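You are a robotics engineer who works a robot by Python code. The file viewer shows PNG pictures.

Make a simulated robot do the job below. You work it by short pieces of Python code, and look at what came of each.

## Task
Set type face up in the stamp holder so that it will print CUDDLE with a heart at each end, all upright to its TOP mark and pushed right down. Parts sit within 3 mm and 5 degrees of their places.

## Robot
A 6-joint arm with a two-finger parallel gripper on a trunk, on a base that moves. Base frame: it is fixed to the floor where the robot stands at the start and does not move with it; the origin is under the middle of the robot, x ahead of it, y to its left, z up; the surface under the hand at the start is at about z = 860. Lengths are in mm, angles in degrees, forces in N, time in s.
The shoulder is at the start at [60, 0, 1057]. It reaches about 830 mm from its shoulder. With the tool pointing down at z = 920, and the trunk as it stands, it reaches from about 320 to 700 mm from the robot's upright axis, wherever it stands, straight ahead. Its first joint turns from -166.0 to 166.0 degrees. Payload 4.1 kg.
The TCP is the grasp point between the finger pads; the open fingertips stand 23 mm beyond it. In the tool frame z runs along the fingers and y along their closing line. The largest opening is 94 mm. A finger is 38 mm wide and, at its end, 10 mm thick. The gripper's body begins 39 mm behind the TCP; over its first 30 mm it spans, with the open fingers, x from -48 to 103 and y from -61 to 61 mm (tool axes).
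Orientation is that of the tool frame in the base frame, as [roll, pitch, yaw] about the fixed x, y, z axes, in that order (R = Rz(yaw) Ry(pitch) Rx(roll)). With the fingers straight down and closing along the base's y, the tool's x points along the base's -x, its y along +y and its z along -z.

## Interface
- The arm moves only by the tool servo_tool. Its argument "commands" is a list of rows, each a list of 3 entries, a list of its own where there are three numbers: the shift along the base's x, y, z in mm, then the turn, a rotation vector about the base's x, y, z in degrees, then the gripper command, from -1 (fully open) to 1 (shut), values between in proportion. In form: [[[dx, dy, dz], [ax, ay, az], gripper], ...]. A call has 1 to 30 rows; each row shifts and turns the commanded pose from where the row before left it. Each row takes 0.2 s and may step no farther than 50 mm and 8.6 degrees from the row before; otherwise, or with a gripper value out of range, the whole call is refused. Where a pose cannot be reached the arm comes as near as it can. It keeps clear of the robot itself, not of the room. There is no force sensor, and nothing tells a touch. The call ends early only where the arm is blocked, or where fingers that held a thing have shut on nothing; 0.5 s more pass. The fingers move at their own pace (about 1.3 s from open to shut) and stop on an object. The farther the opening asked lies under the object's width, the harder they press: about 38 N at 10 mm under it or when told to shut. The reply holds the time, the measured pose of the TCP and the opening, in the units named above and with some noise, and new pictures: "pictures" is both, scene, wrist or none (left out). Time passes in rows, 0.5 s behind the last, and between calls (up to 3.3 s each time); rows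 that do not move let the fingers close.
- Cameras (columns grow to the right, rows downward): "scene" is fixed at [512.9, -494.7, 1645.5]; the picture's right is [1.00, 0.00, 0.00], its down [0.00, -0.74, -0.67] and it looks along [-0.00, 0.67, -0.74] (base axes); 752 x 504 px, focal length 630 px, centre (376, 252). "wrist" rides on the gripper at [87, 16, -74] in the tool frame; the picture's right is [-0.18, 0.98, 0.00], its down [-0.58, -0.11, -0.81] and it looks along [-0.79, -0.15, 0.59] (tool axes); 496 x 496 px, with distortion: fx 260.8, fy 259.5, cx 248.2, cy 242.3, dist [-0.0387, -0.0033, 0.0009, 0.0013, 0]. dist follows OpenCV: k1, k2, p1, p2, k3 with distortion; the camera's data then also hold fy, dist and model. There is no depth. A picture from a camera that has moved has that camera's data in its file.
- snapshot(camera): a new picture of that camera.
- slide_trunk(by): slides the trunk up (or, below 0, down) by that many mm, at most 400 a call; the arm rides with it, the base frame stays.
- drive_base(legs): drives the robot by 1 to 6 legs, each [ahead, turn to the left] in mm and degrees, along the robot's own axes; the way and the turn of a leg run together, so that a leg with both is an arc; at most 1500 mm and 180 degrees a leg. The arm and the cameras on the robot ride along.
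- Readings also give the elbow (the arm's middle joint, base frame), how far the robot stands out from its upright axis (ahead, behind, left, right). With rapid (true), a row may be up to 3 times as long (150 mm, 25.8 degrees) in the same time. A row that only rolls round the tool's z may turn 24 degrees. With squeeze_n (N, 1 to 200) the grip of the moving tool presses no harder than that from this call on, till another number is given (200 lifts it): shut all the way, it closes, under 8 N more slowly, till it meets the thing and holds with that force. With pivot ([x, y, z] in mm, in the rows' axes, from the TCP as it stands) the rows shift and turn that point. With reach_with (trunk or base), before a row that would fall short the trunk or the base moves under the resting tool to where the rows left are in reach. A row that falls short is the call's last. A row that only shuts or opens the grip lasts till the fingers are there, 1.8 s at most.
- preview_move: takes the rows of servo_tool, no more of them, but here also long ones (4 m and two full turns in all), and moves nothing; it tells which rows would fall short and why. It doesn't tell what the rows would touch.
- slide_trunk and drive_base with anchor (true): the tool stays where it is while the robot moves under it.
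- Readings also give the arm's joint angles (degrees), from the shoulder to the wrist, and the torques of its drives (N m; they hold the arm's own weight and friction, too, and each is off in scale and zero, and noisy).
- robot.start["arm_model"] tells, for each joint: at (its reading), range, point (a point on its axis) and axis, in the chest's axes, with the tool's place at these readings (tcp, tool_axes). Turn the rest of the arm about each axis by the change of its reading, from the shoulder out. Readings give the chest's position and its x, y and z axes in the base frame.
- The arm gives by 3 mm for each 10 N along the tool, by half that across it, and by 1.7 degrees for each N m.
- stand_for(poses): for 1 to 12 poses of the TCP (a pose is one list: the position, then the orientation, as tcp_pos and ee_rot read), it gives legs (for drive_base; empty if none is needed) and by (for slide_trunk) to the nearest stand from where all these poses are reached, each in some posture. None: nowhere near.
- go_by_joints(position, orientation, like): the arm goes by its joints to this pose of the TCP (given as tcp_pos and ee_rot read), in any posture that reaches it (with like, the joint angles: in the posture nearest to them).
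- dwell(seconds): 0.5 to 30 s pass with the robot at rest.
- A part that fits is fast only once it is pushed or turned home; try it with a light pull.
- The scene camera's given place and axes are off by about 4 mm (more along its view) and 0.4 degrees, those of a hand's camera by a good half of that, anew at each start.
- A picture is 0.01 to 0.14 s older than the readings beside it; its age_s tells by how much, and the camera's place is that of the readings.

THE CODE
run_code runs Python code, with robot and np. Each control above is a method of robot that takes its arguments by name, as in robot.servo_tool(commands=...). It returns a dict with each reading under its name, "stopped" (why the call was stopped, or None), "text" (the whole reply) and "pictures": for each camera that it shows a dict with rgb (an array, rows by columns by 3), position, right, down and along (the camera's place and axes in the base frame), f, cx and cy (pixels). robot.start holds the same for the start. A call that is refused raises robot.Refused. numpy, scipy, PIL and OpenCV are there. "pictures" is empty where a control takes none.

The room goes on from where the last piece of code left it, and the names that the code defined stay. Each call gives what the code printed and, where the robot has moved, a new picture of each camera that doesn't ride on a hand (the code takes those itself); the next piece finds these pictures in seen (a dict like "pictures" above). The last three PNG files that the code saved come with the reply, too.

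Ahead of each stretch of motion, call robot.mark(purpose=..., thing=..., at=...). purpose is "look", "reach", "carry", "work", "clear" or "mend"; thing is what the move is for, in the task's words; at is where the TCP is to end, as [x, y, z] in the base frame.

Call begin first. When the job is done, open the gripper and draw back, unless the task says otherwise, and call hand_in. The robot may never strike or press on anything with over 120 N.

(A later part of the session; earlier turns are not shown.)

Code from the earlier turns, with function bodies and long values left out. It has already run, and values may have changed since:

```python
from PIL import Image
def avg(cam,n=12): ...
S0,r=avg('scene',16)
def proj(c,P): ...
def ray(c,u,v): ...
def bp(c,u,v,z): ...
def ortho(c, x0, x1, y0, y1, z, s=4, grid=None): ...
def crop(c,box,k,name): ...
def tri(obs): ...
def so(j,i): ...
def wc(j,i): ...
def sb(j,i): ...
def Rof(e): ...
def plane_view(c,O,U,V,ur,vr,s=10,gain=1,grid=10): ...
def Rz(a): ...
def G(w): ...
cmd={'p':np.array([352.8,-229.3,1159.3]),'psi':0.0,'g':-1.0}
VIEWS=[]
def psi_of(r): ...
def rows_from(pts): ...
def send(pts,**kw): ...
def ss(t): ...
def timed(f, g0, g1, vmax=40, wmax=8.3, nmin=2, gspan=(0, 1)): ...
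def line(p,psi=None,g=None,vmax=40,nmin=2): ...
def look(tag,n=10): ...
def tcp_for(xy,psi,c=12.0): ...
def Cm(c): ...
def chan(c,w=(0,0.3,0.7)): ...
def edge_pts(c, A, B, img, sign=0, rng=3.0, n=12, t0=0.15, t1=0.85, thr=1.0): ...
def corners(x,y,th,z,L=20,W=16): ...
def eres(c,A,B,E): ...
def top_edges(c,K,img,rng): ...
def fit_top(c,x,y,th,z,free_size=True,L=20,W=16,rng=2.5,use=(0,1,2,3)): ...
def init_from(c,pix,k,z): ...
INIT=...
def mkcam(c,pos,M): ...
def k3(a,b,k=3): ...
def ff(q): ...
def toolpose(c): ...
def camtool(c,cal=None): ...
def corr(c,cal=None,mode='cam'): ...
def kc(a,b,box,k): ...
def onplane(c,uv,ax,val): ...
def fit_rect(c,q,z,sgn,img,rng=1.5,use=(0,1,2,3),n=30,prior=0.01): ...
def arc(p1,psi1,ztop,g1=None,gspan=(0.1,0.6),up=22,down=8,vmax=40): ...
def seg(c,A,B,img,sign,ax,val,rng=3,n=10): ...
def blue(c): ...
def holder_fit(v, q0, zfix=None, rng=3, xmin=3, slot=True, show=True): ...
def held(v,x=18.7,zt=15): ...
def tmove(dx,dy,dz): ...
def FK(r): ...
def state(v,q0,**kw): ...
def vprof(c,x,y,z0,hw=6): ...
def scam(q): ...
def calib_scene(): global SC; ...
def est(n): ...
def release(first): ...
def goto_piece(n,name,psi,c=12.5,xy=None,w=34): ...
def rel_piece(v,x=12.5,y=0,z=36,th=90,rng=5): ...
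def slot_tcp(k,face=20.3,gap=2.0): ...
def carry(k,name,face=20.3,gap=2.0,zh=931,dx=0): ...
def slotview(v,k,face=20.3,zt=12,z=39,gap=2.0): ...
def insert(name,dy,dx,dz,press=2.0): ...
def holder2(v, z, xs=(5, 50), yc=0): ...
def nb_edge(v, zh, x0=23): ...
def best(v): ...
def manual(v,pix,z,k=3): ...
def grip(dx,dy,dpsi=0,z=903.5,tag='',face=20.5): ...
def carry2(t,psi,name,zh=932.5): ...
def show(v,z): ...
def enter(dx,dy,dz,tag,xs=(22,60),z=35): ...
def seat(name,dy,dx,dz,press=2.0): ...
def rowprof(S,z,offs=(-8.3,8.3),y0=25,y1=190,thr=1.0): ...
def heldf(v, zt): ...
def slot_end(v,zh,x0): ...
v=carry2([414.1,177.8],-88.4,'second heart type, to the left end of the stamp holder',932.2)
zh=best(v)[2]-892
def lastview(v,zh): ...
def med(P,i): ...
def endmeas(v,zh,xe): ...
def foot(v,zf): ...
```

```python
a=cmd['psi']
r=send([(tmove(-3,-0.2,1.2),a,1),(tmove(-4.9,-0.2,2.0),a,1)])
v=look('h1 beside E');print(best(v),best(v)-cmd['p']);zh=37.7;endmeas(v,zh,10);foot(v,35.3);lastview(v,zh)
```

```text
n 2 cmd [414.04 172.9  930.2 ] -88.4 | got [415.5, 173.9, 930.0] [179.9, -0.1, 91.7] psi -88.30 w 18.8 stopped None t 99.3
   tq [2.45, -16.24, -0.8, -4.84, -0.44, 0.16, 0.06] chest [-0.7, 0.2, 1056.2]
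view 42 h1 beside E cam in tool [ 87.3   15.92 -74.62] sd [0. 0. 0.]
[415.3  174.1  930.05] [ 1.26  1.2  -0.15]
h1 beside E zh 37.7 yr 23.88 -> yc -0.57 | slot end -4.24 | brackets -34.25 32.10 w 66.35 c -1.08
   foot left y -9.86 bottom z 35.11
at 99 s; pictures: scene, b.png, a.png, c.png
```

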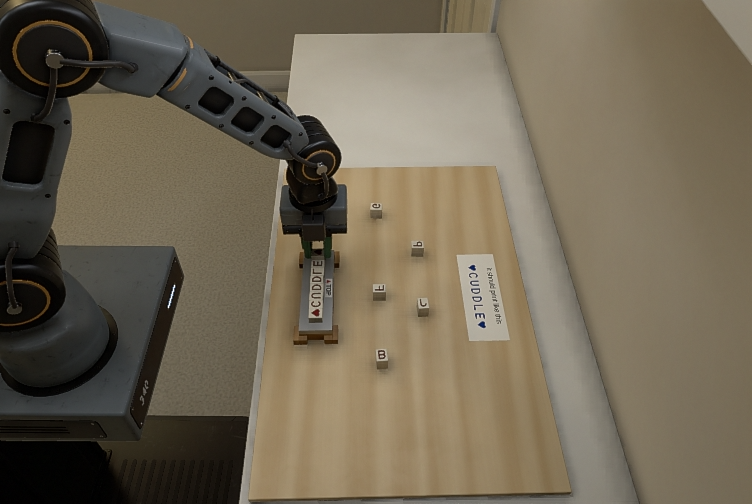

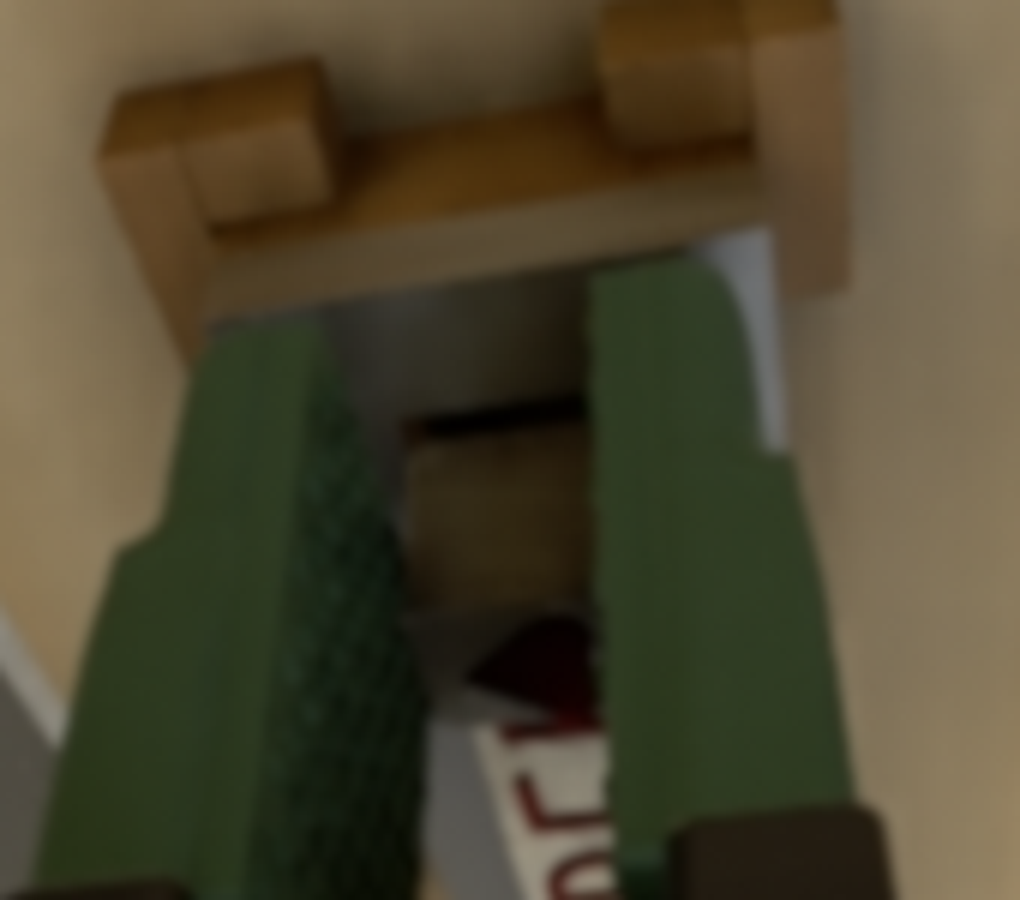

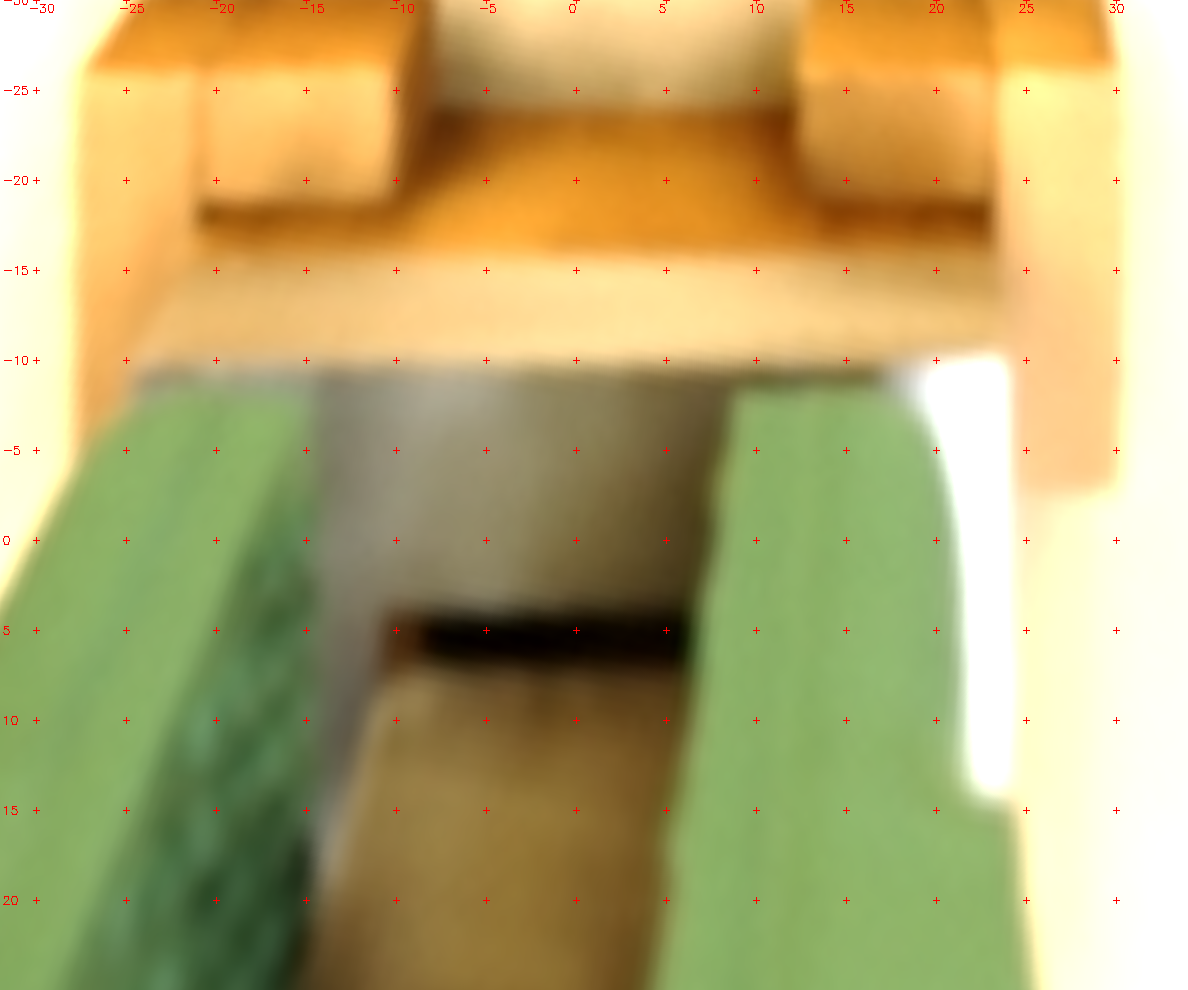

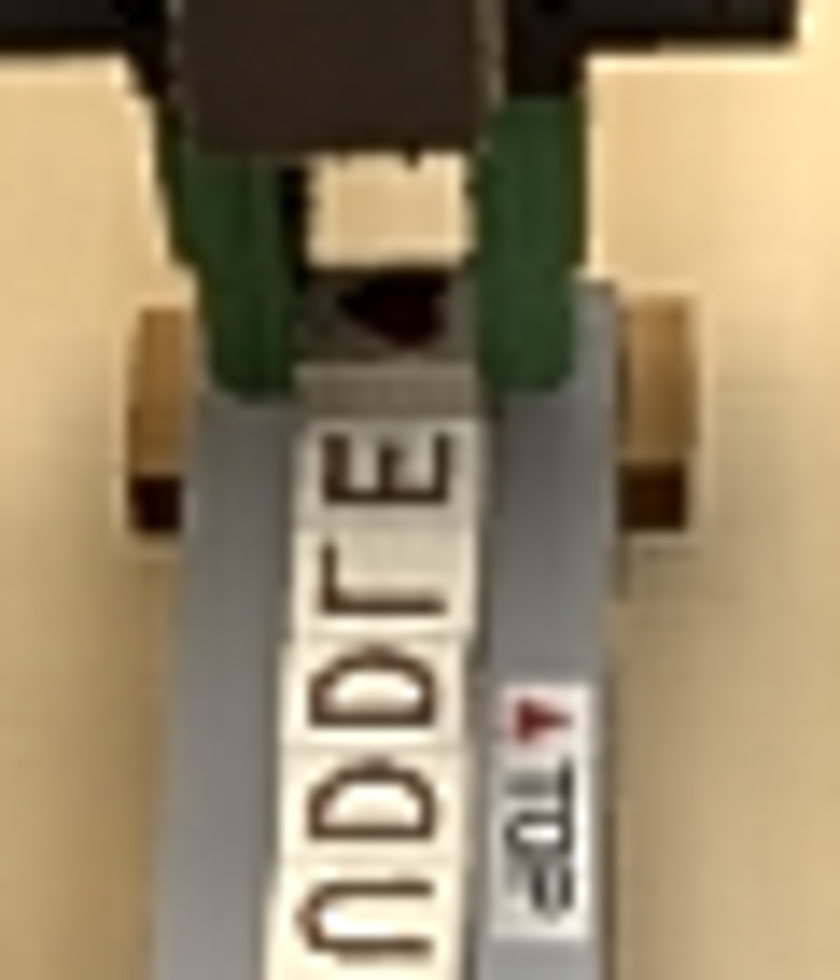

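```python
r=send([(tmove(0.3,-0.35,0.6),a,1),(tmove(0.3,-0.35,2.3),a,1),(tmove(0.3,-0.35,4.2),a,1)])
v=look('h1 entering');print(best(v),best(v)-cmd['p']);zh=best(v)[2]-892.2;endmeas(v,zh,10);foot(v,35.3);lastview(v,zh)
```

```text
n 3 cmd [413.68 173.19 926.  ] -88.4 | got [415.3, 173.5, 925.9] [180.0, -0.2, 91.7] psi -88.30 w 18.8 stopped None t 100.1
   tq [2.61, -16.07, -1.06, -4.44, -0.61, 0.27, 0.07] chest [-0.6, 0.3, 1056.1]
view 43 h1 entering cam in tool [ 86.42  15.96 -73.9 ] sd [0. 0. 0.]
[415.07 173.15 925.78] [ 1.39 -0.04 -0.22]
h1 entering zh 33.6 yr 24.24 -> yc -0.21 | slot end -3.72 | brackets -33.83 32.59 w 66.42 c -0.62
   foot left y -9.91 bottom z 35.70
at 100 s; pictures: scene, b.png, a.png, c.png
```

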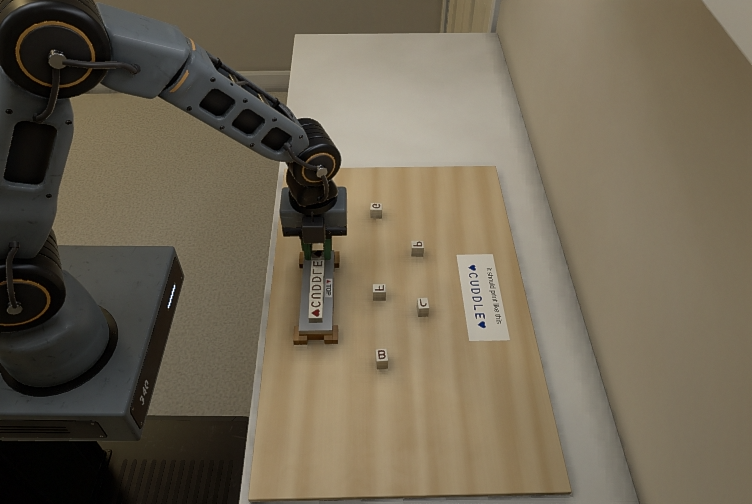

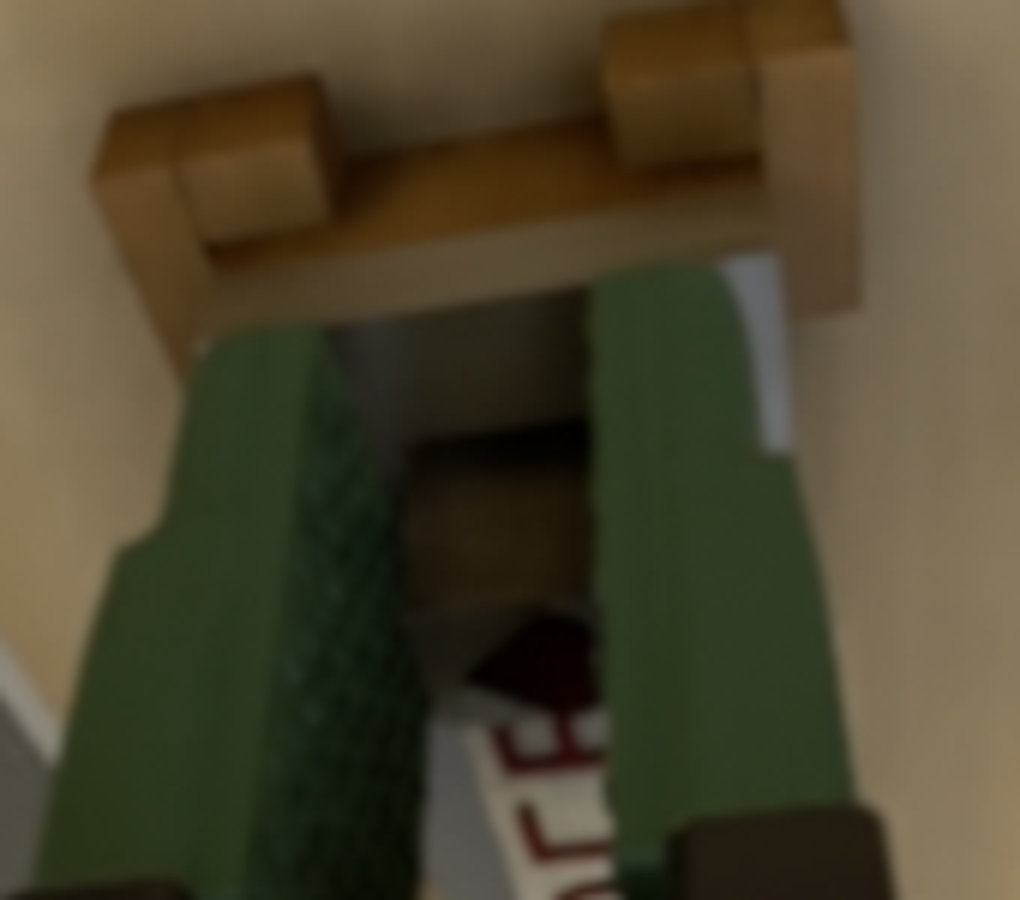

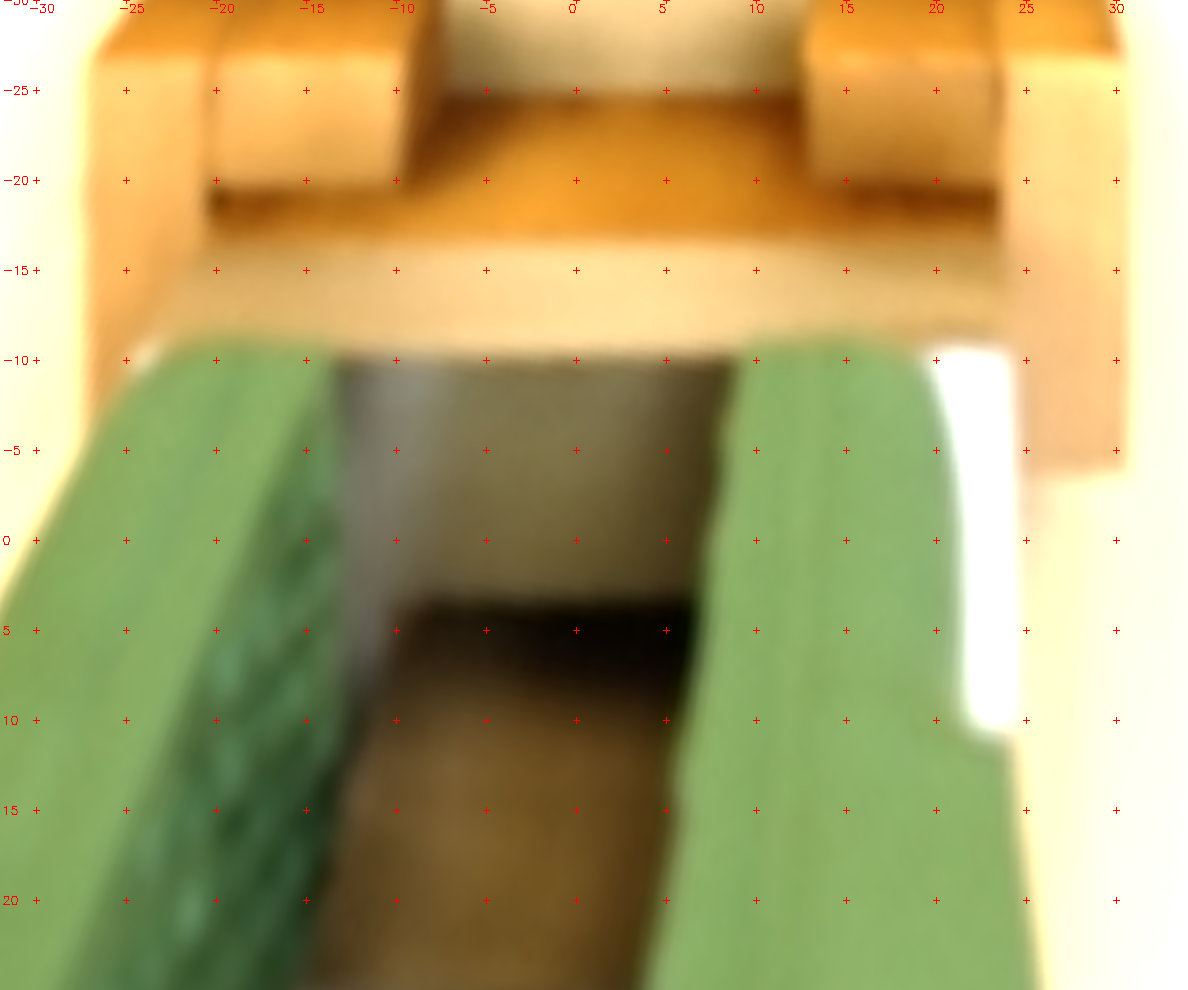

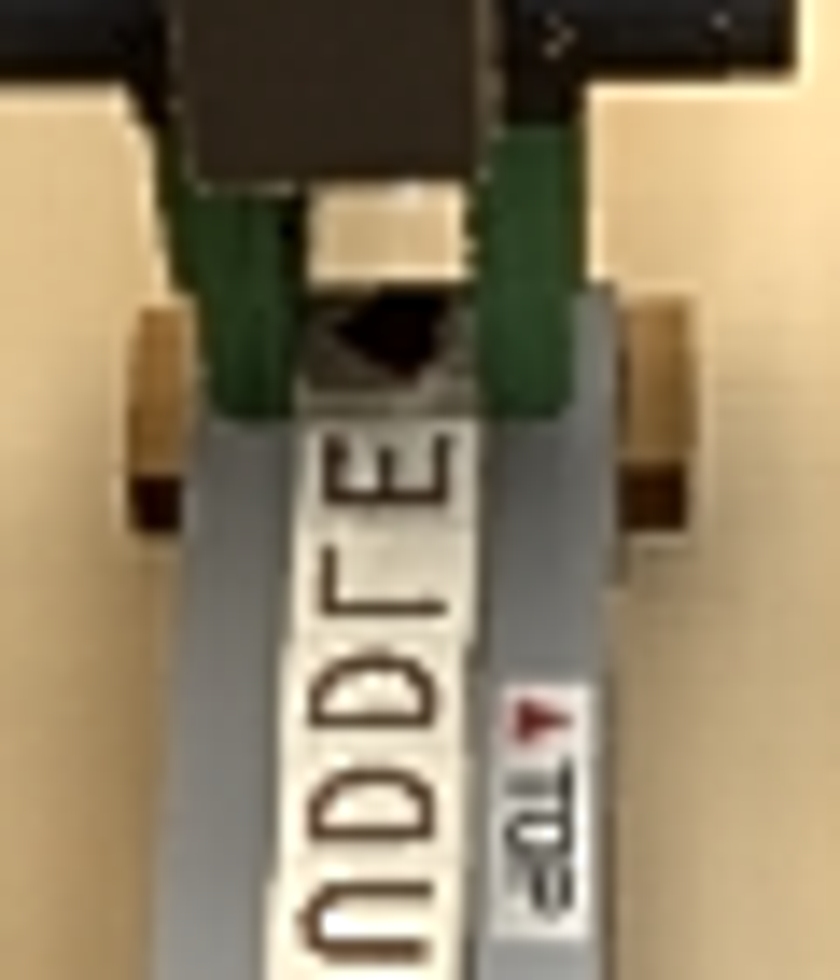

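```python
v=seat('push the second heart right down at the left end',0.1,1.3,5.8)
zh=best(v)[2]-892.2;endmeas(v,zh,9.5);lastview(v,zh)
```

```text
n 3 cmd [413.74 174.49 918.2 ] -88.4 | got [413.5, 174.0, 919.8] [179.9, 0.0, 91.7] psi -88.30 w 18.8 stopped None t 100.9
   tq [1.39, -11.53, -0.88, -3.4, -0.43, -0.06, 0.15] chest [-1.1, 0.0, 1056.3]
view 44 push the second heart right down at the left end cam in tool [ 88.13  17.35 -74.67] sd [0. 0. 0.]
best [414.48 174.79 920.23] [0.74 0.3  2.03]
push the second he zh 28.0 yr 24.31 -> yc -0.14 | slot end -4.55 | brackets -33.71 32.50 w 66.21 c -0.60
at 101 s; pictures: scene, b.png, a.png, c.png
```

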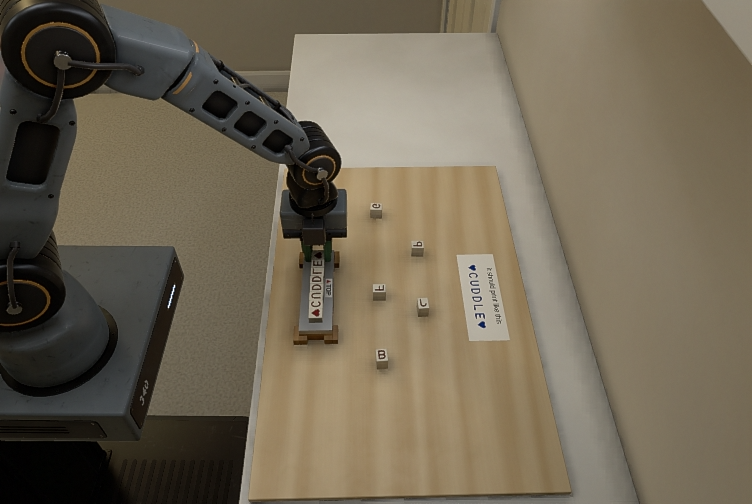

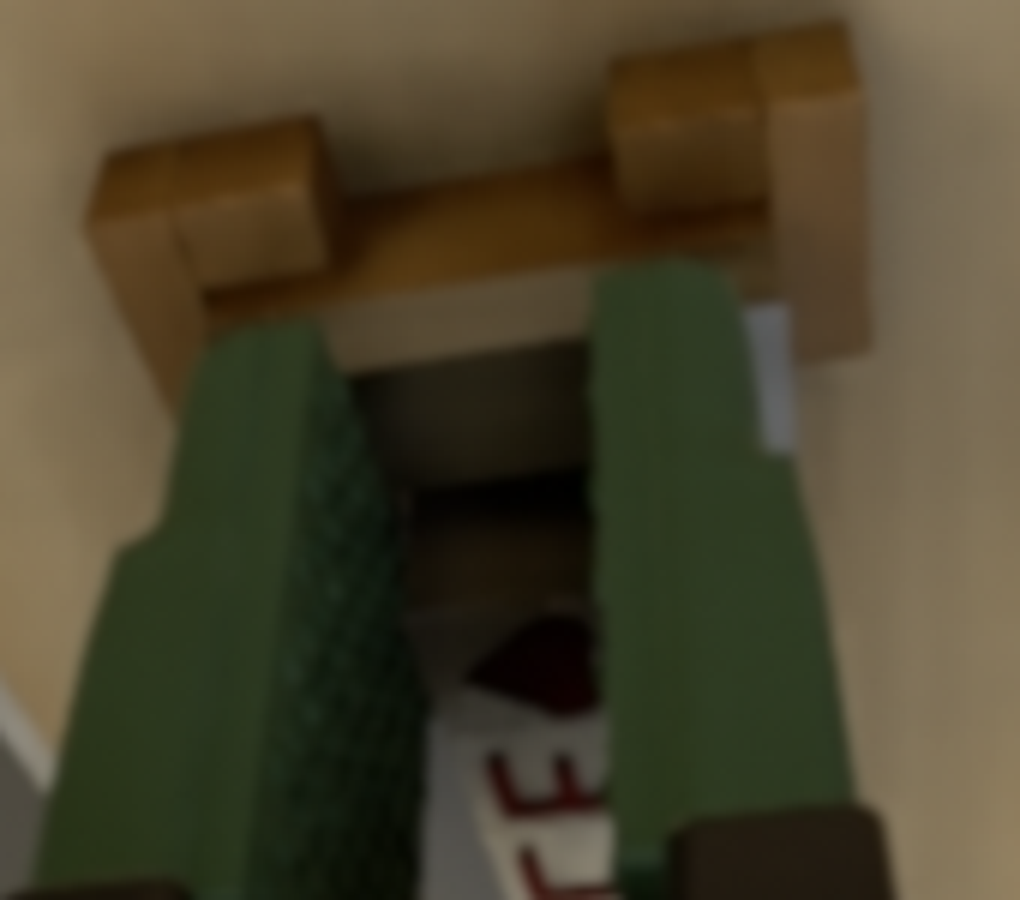

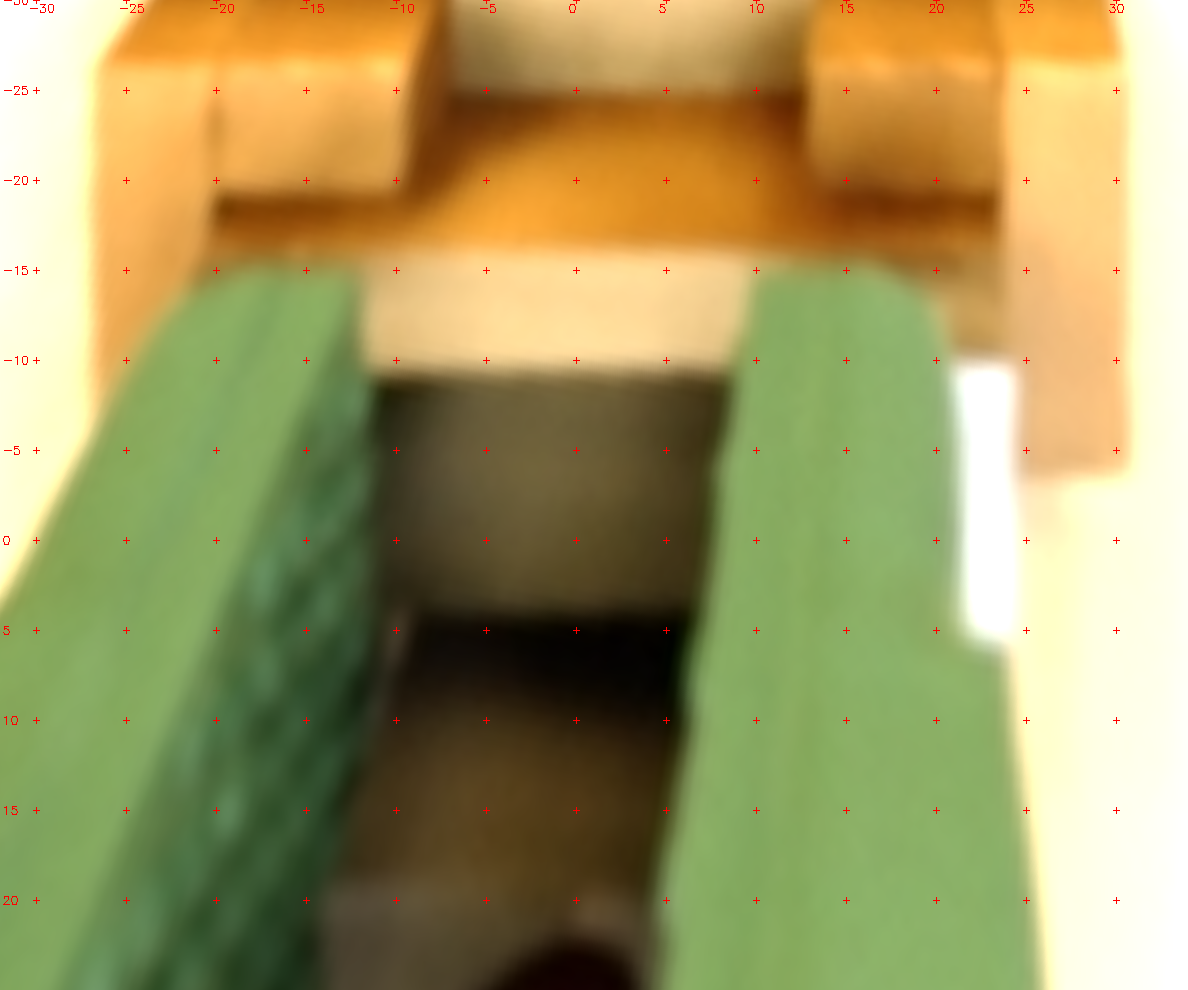

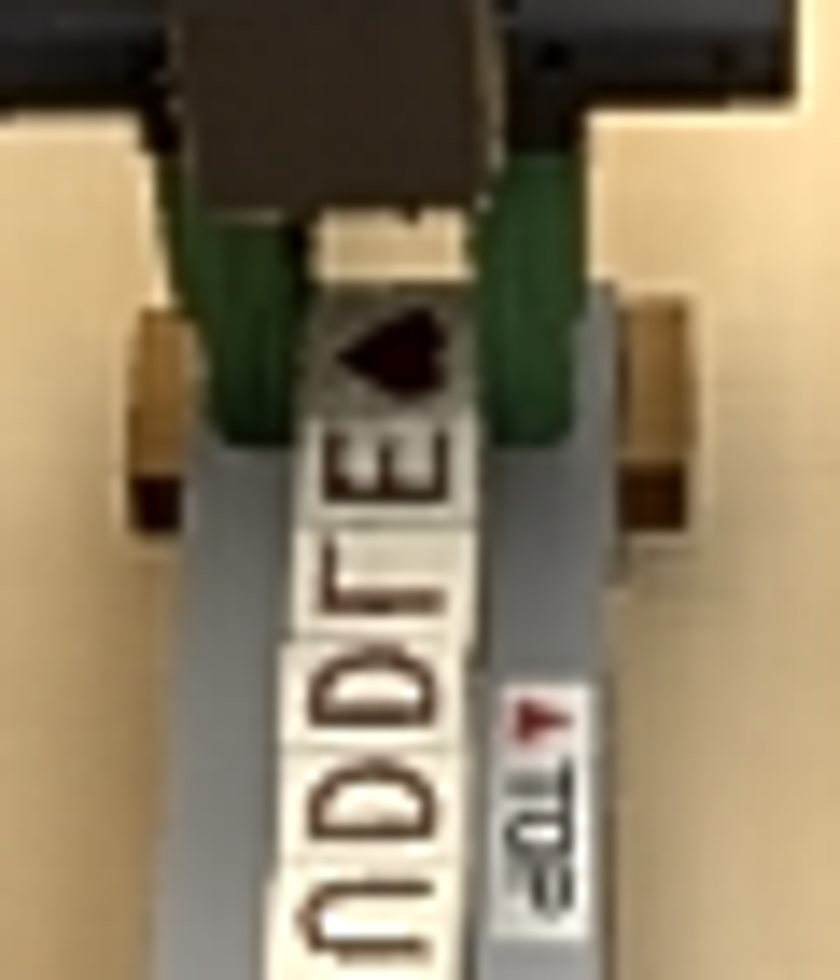

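```python
p=tmove(0.2,0,-1.9);a=cmd['psi']
robot.mark(purpose='clear',thing='let go of the second heart and draw back from the stamp holder',at=[413.7,160,1030])
r=send([(p,a,1),(p,a,G(36)),(p+[0,0,12],a,G(45)),(p+[0,0,35],a,G(60)),(p+[0,-5,68],a,G(75)),(p+[0,-11,96],a,G(88)),(p+[0,-14,110],a,-1)])
v=look('final',16);vc=corr(v)
Image.fromarray(ortho(vc,380,450,20,195,906.5,8,10)).save('a.png')
S8,_=avg('scene',16);c=mkcam(S8,SC['position'],Cm(SC))
o=ortho(c,380,450,20,195,906.5,8,10);o2=ortho(vc,380,450,20,195,906.5,8)
Image.fromarray(np.vstack([o,o2[:,::-1]])).save('b.png')
crop(v,(0,0,496,330),3,'c.png')
print('tops',rowprof(S8,906.3,thr=1.0))
for n in('P','J','F','B','G'):
    x,y,th=INIT[n];print(n,fit_top(S8,x,y,th,890,rng=1.2)[0][:3]-fit_top(S0,x,y,th,890,rng=1.2)[0][:3])
```

```text
n 7 cmd [ 413.74  160.69 1030.1 ] -88.4 | got [413.6, 161.2, 1028.1] [-179.8, -0.1, 91.7] psi -88.30 w 93.5 stopped None t 103.2
   tq [0.29, -15.12, -0.9, -7.85, -0.08, 0.02, 0.19] chest [-0.5, -0.1, 1056.1]
view 45 final cam in tool [ 87.37  16.53 -75.11] sd [0. 0. 0.]
tops [(33.1, -1.7), (42.3, 3.7), (57.8, -1.7), (60.0, 1.6), (65.3, -1.4), (72.9, -1.1), (75.7, 1.1), (89.5, -2.3), (91.8, 2.1), (122.3, -1.6), (124.6, 1.4), (157.4, 1.0), (171.5, -3.0), (174.2, 2.2)]
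P [0.11 0.17 0.18]
J [ 0.04 -0.02 -0.76]
F [ 0.02 -0.03 -0.18]
B [ 0.   -0.04 -0.26]
G [ 0.03 -0.06 -0.24]
at 103 s; pictures: scene, a.png, b.png, c.png
```

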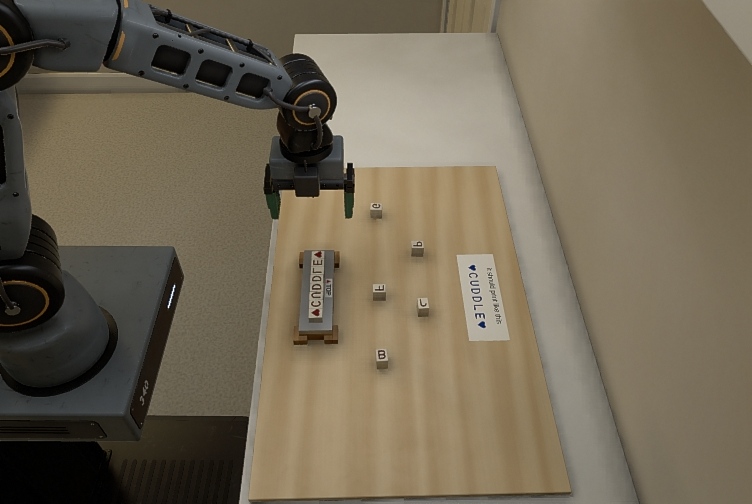

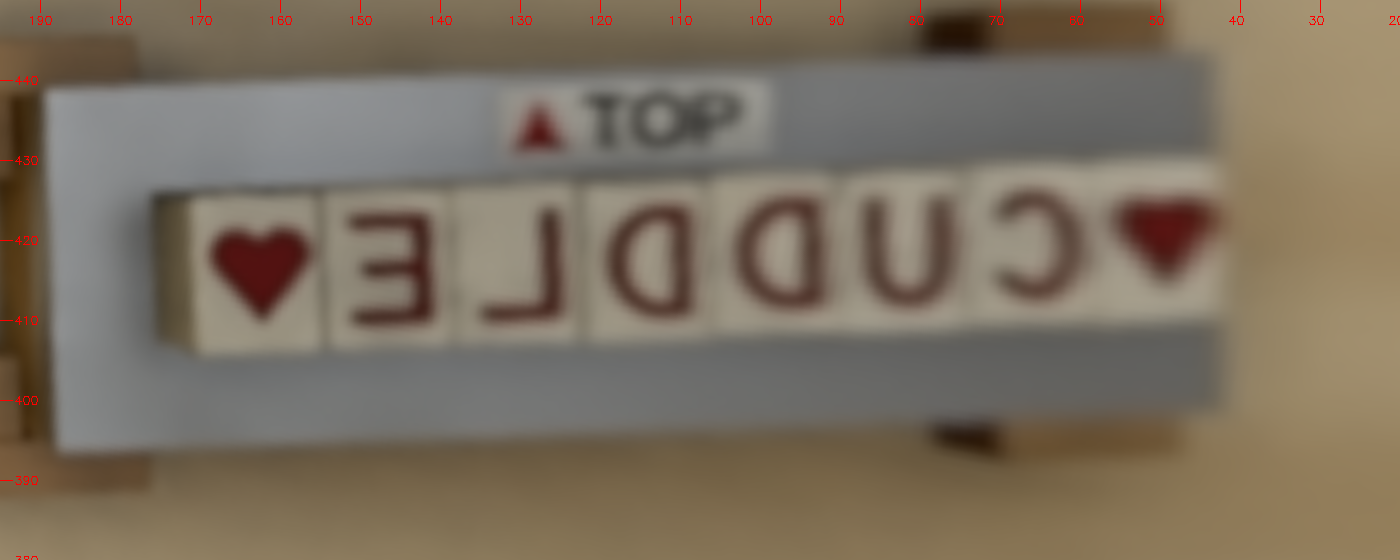

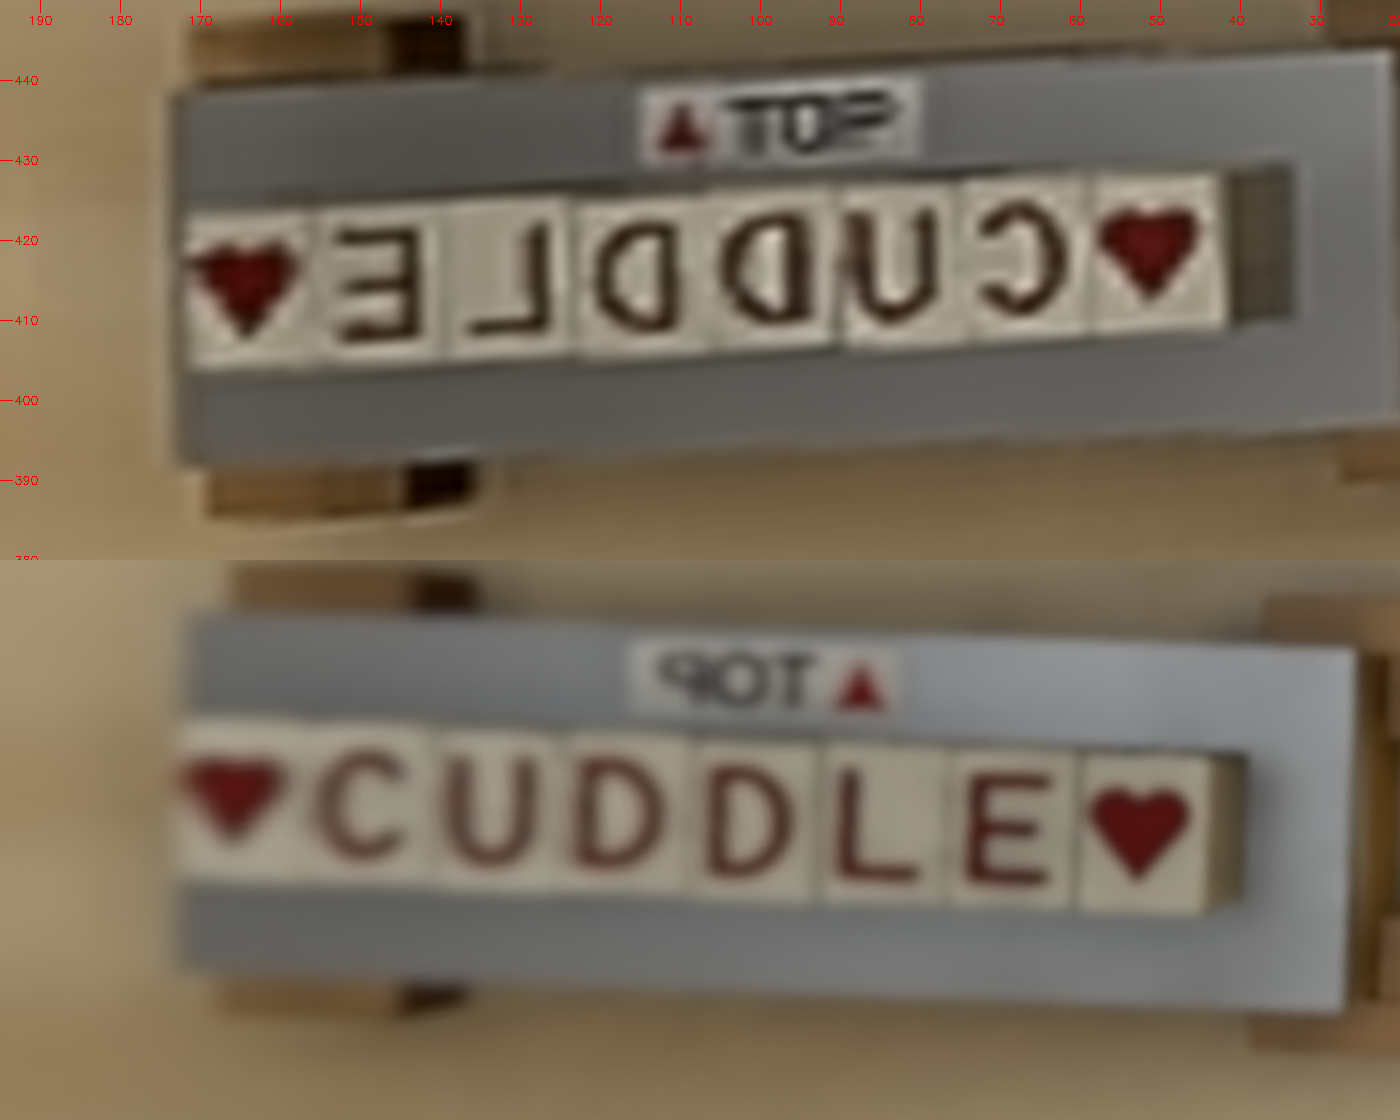

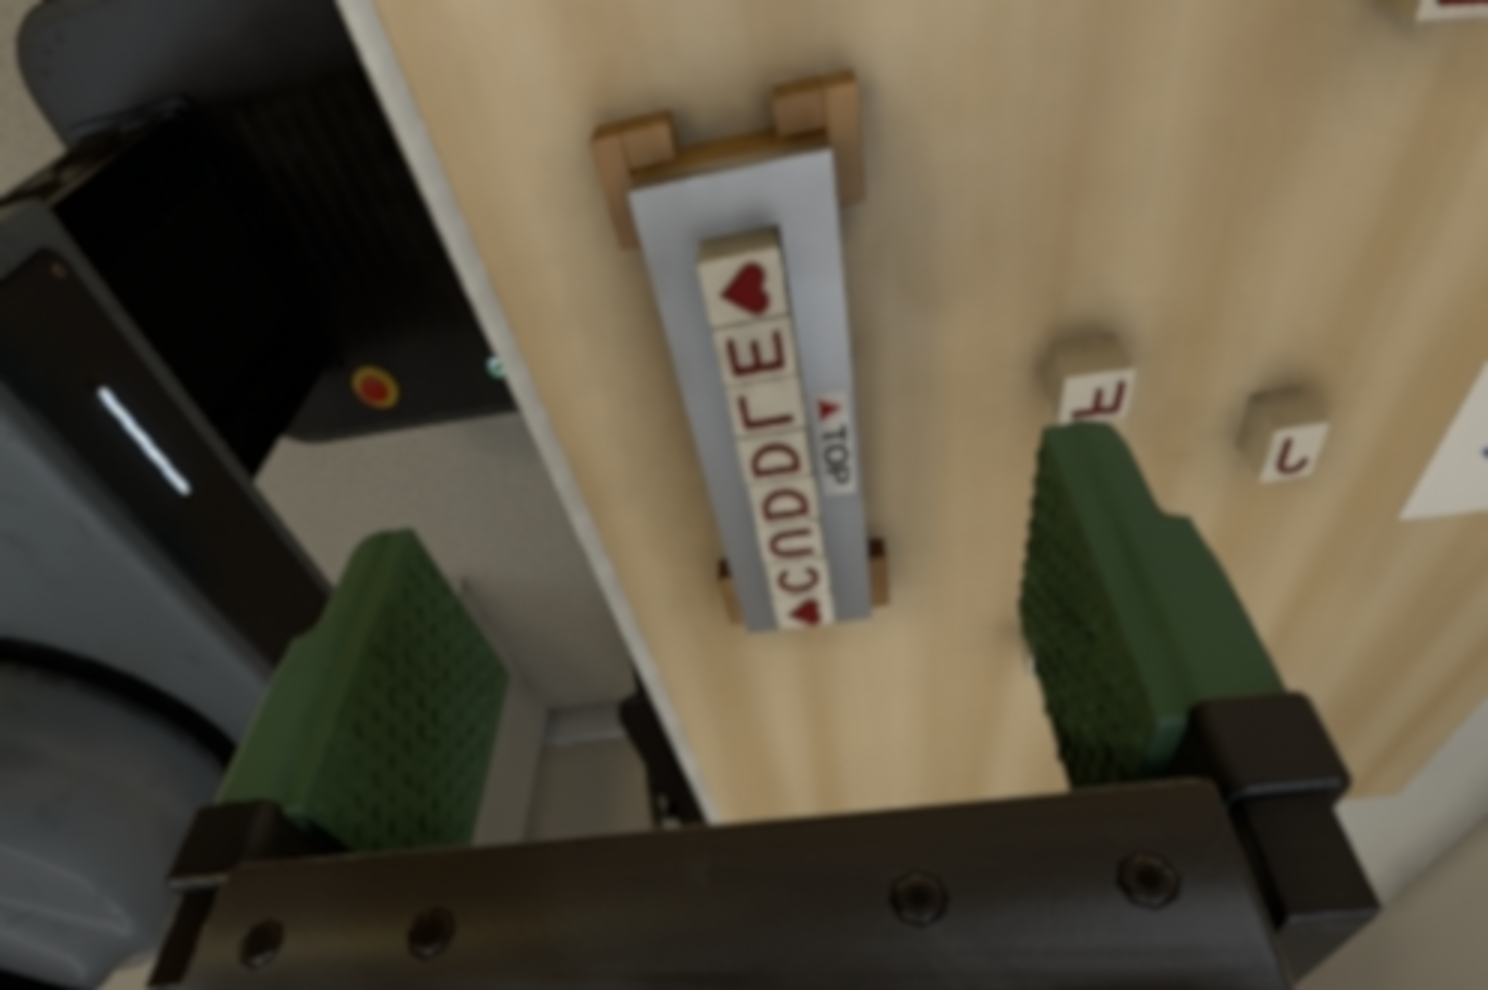

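Request:
hand_in()

```text
Handed in.
```

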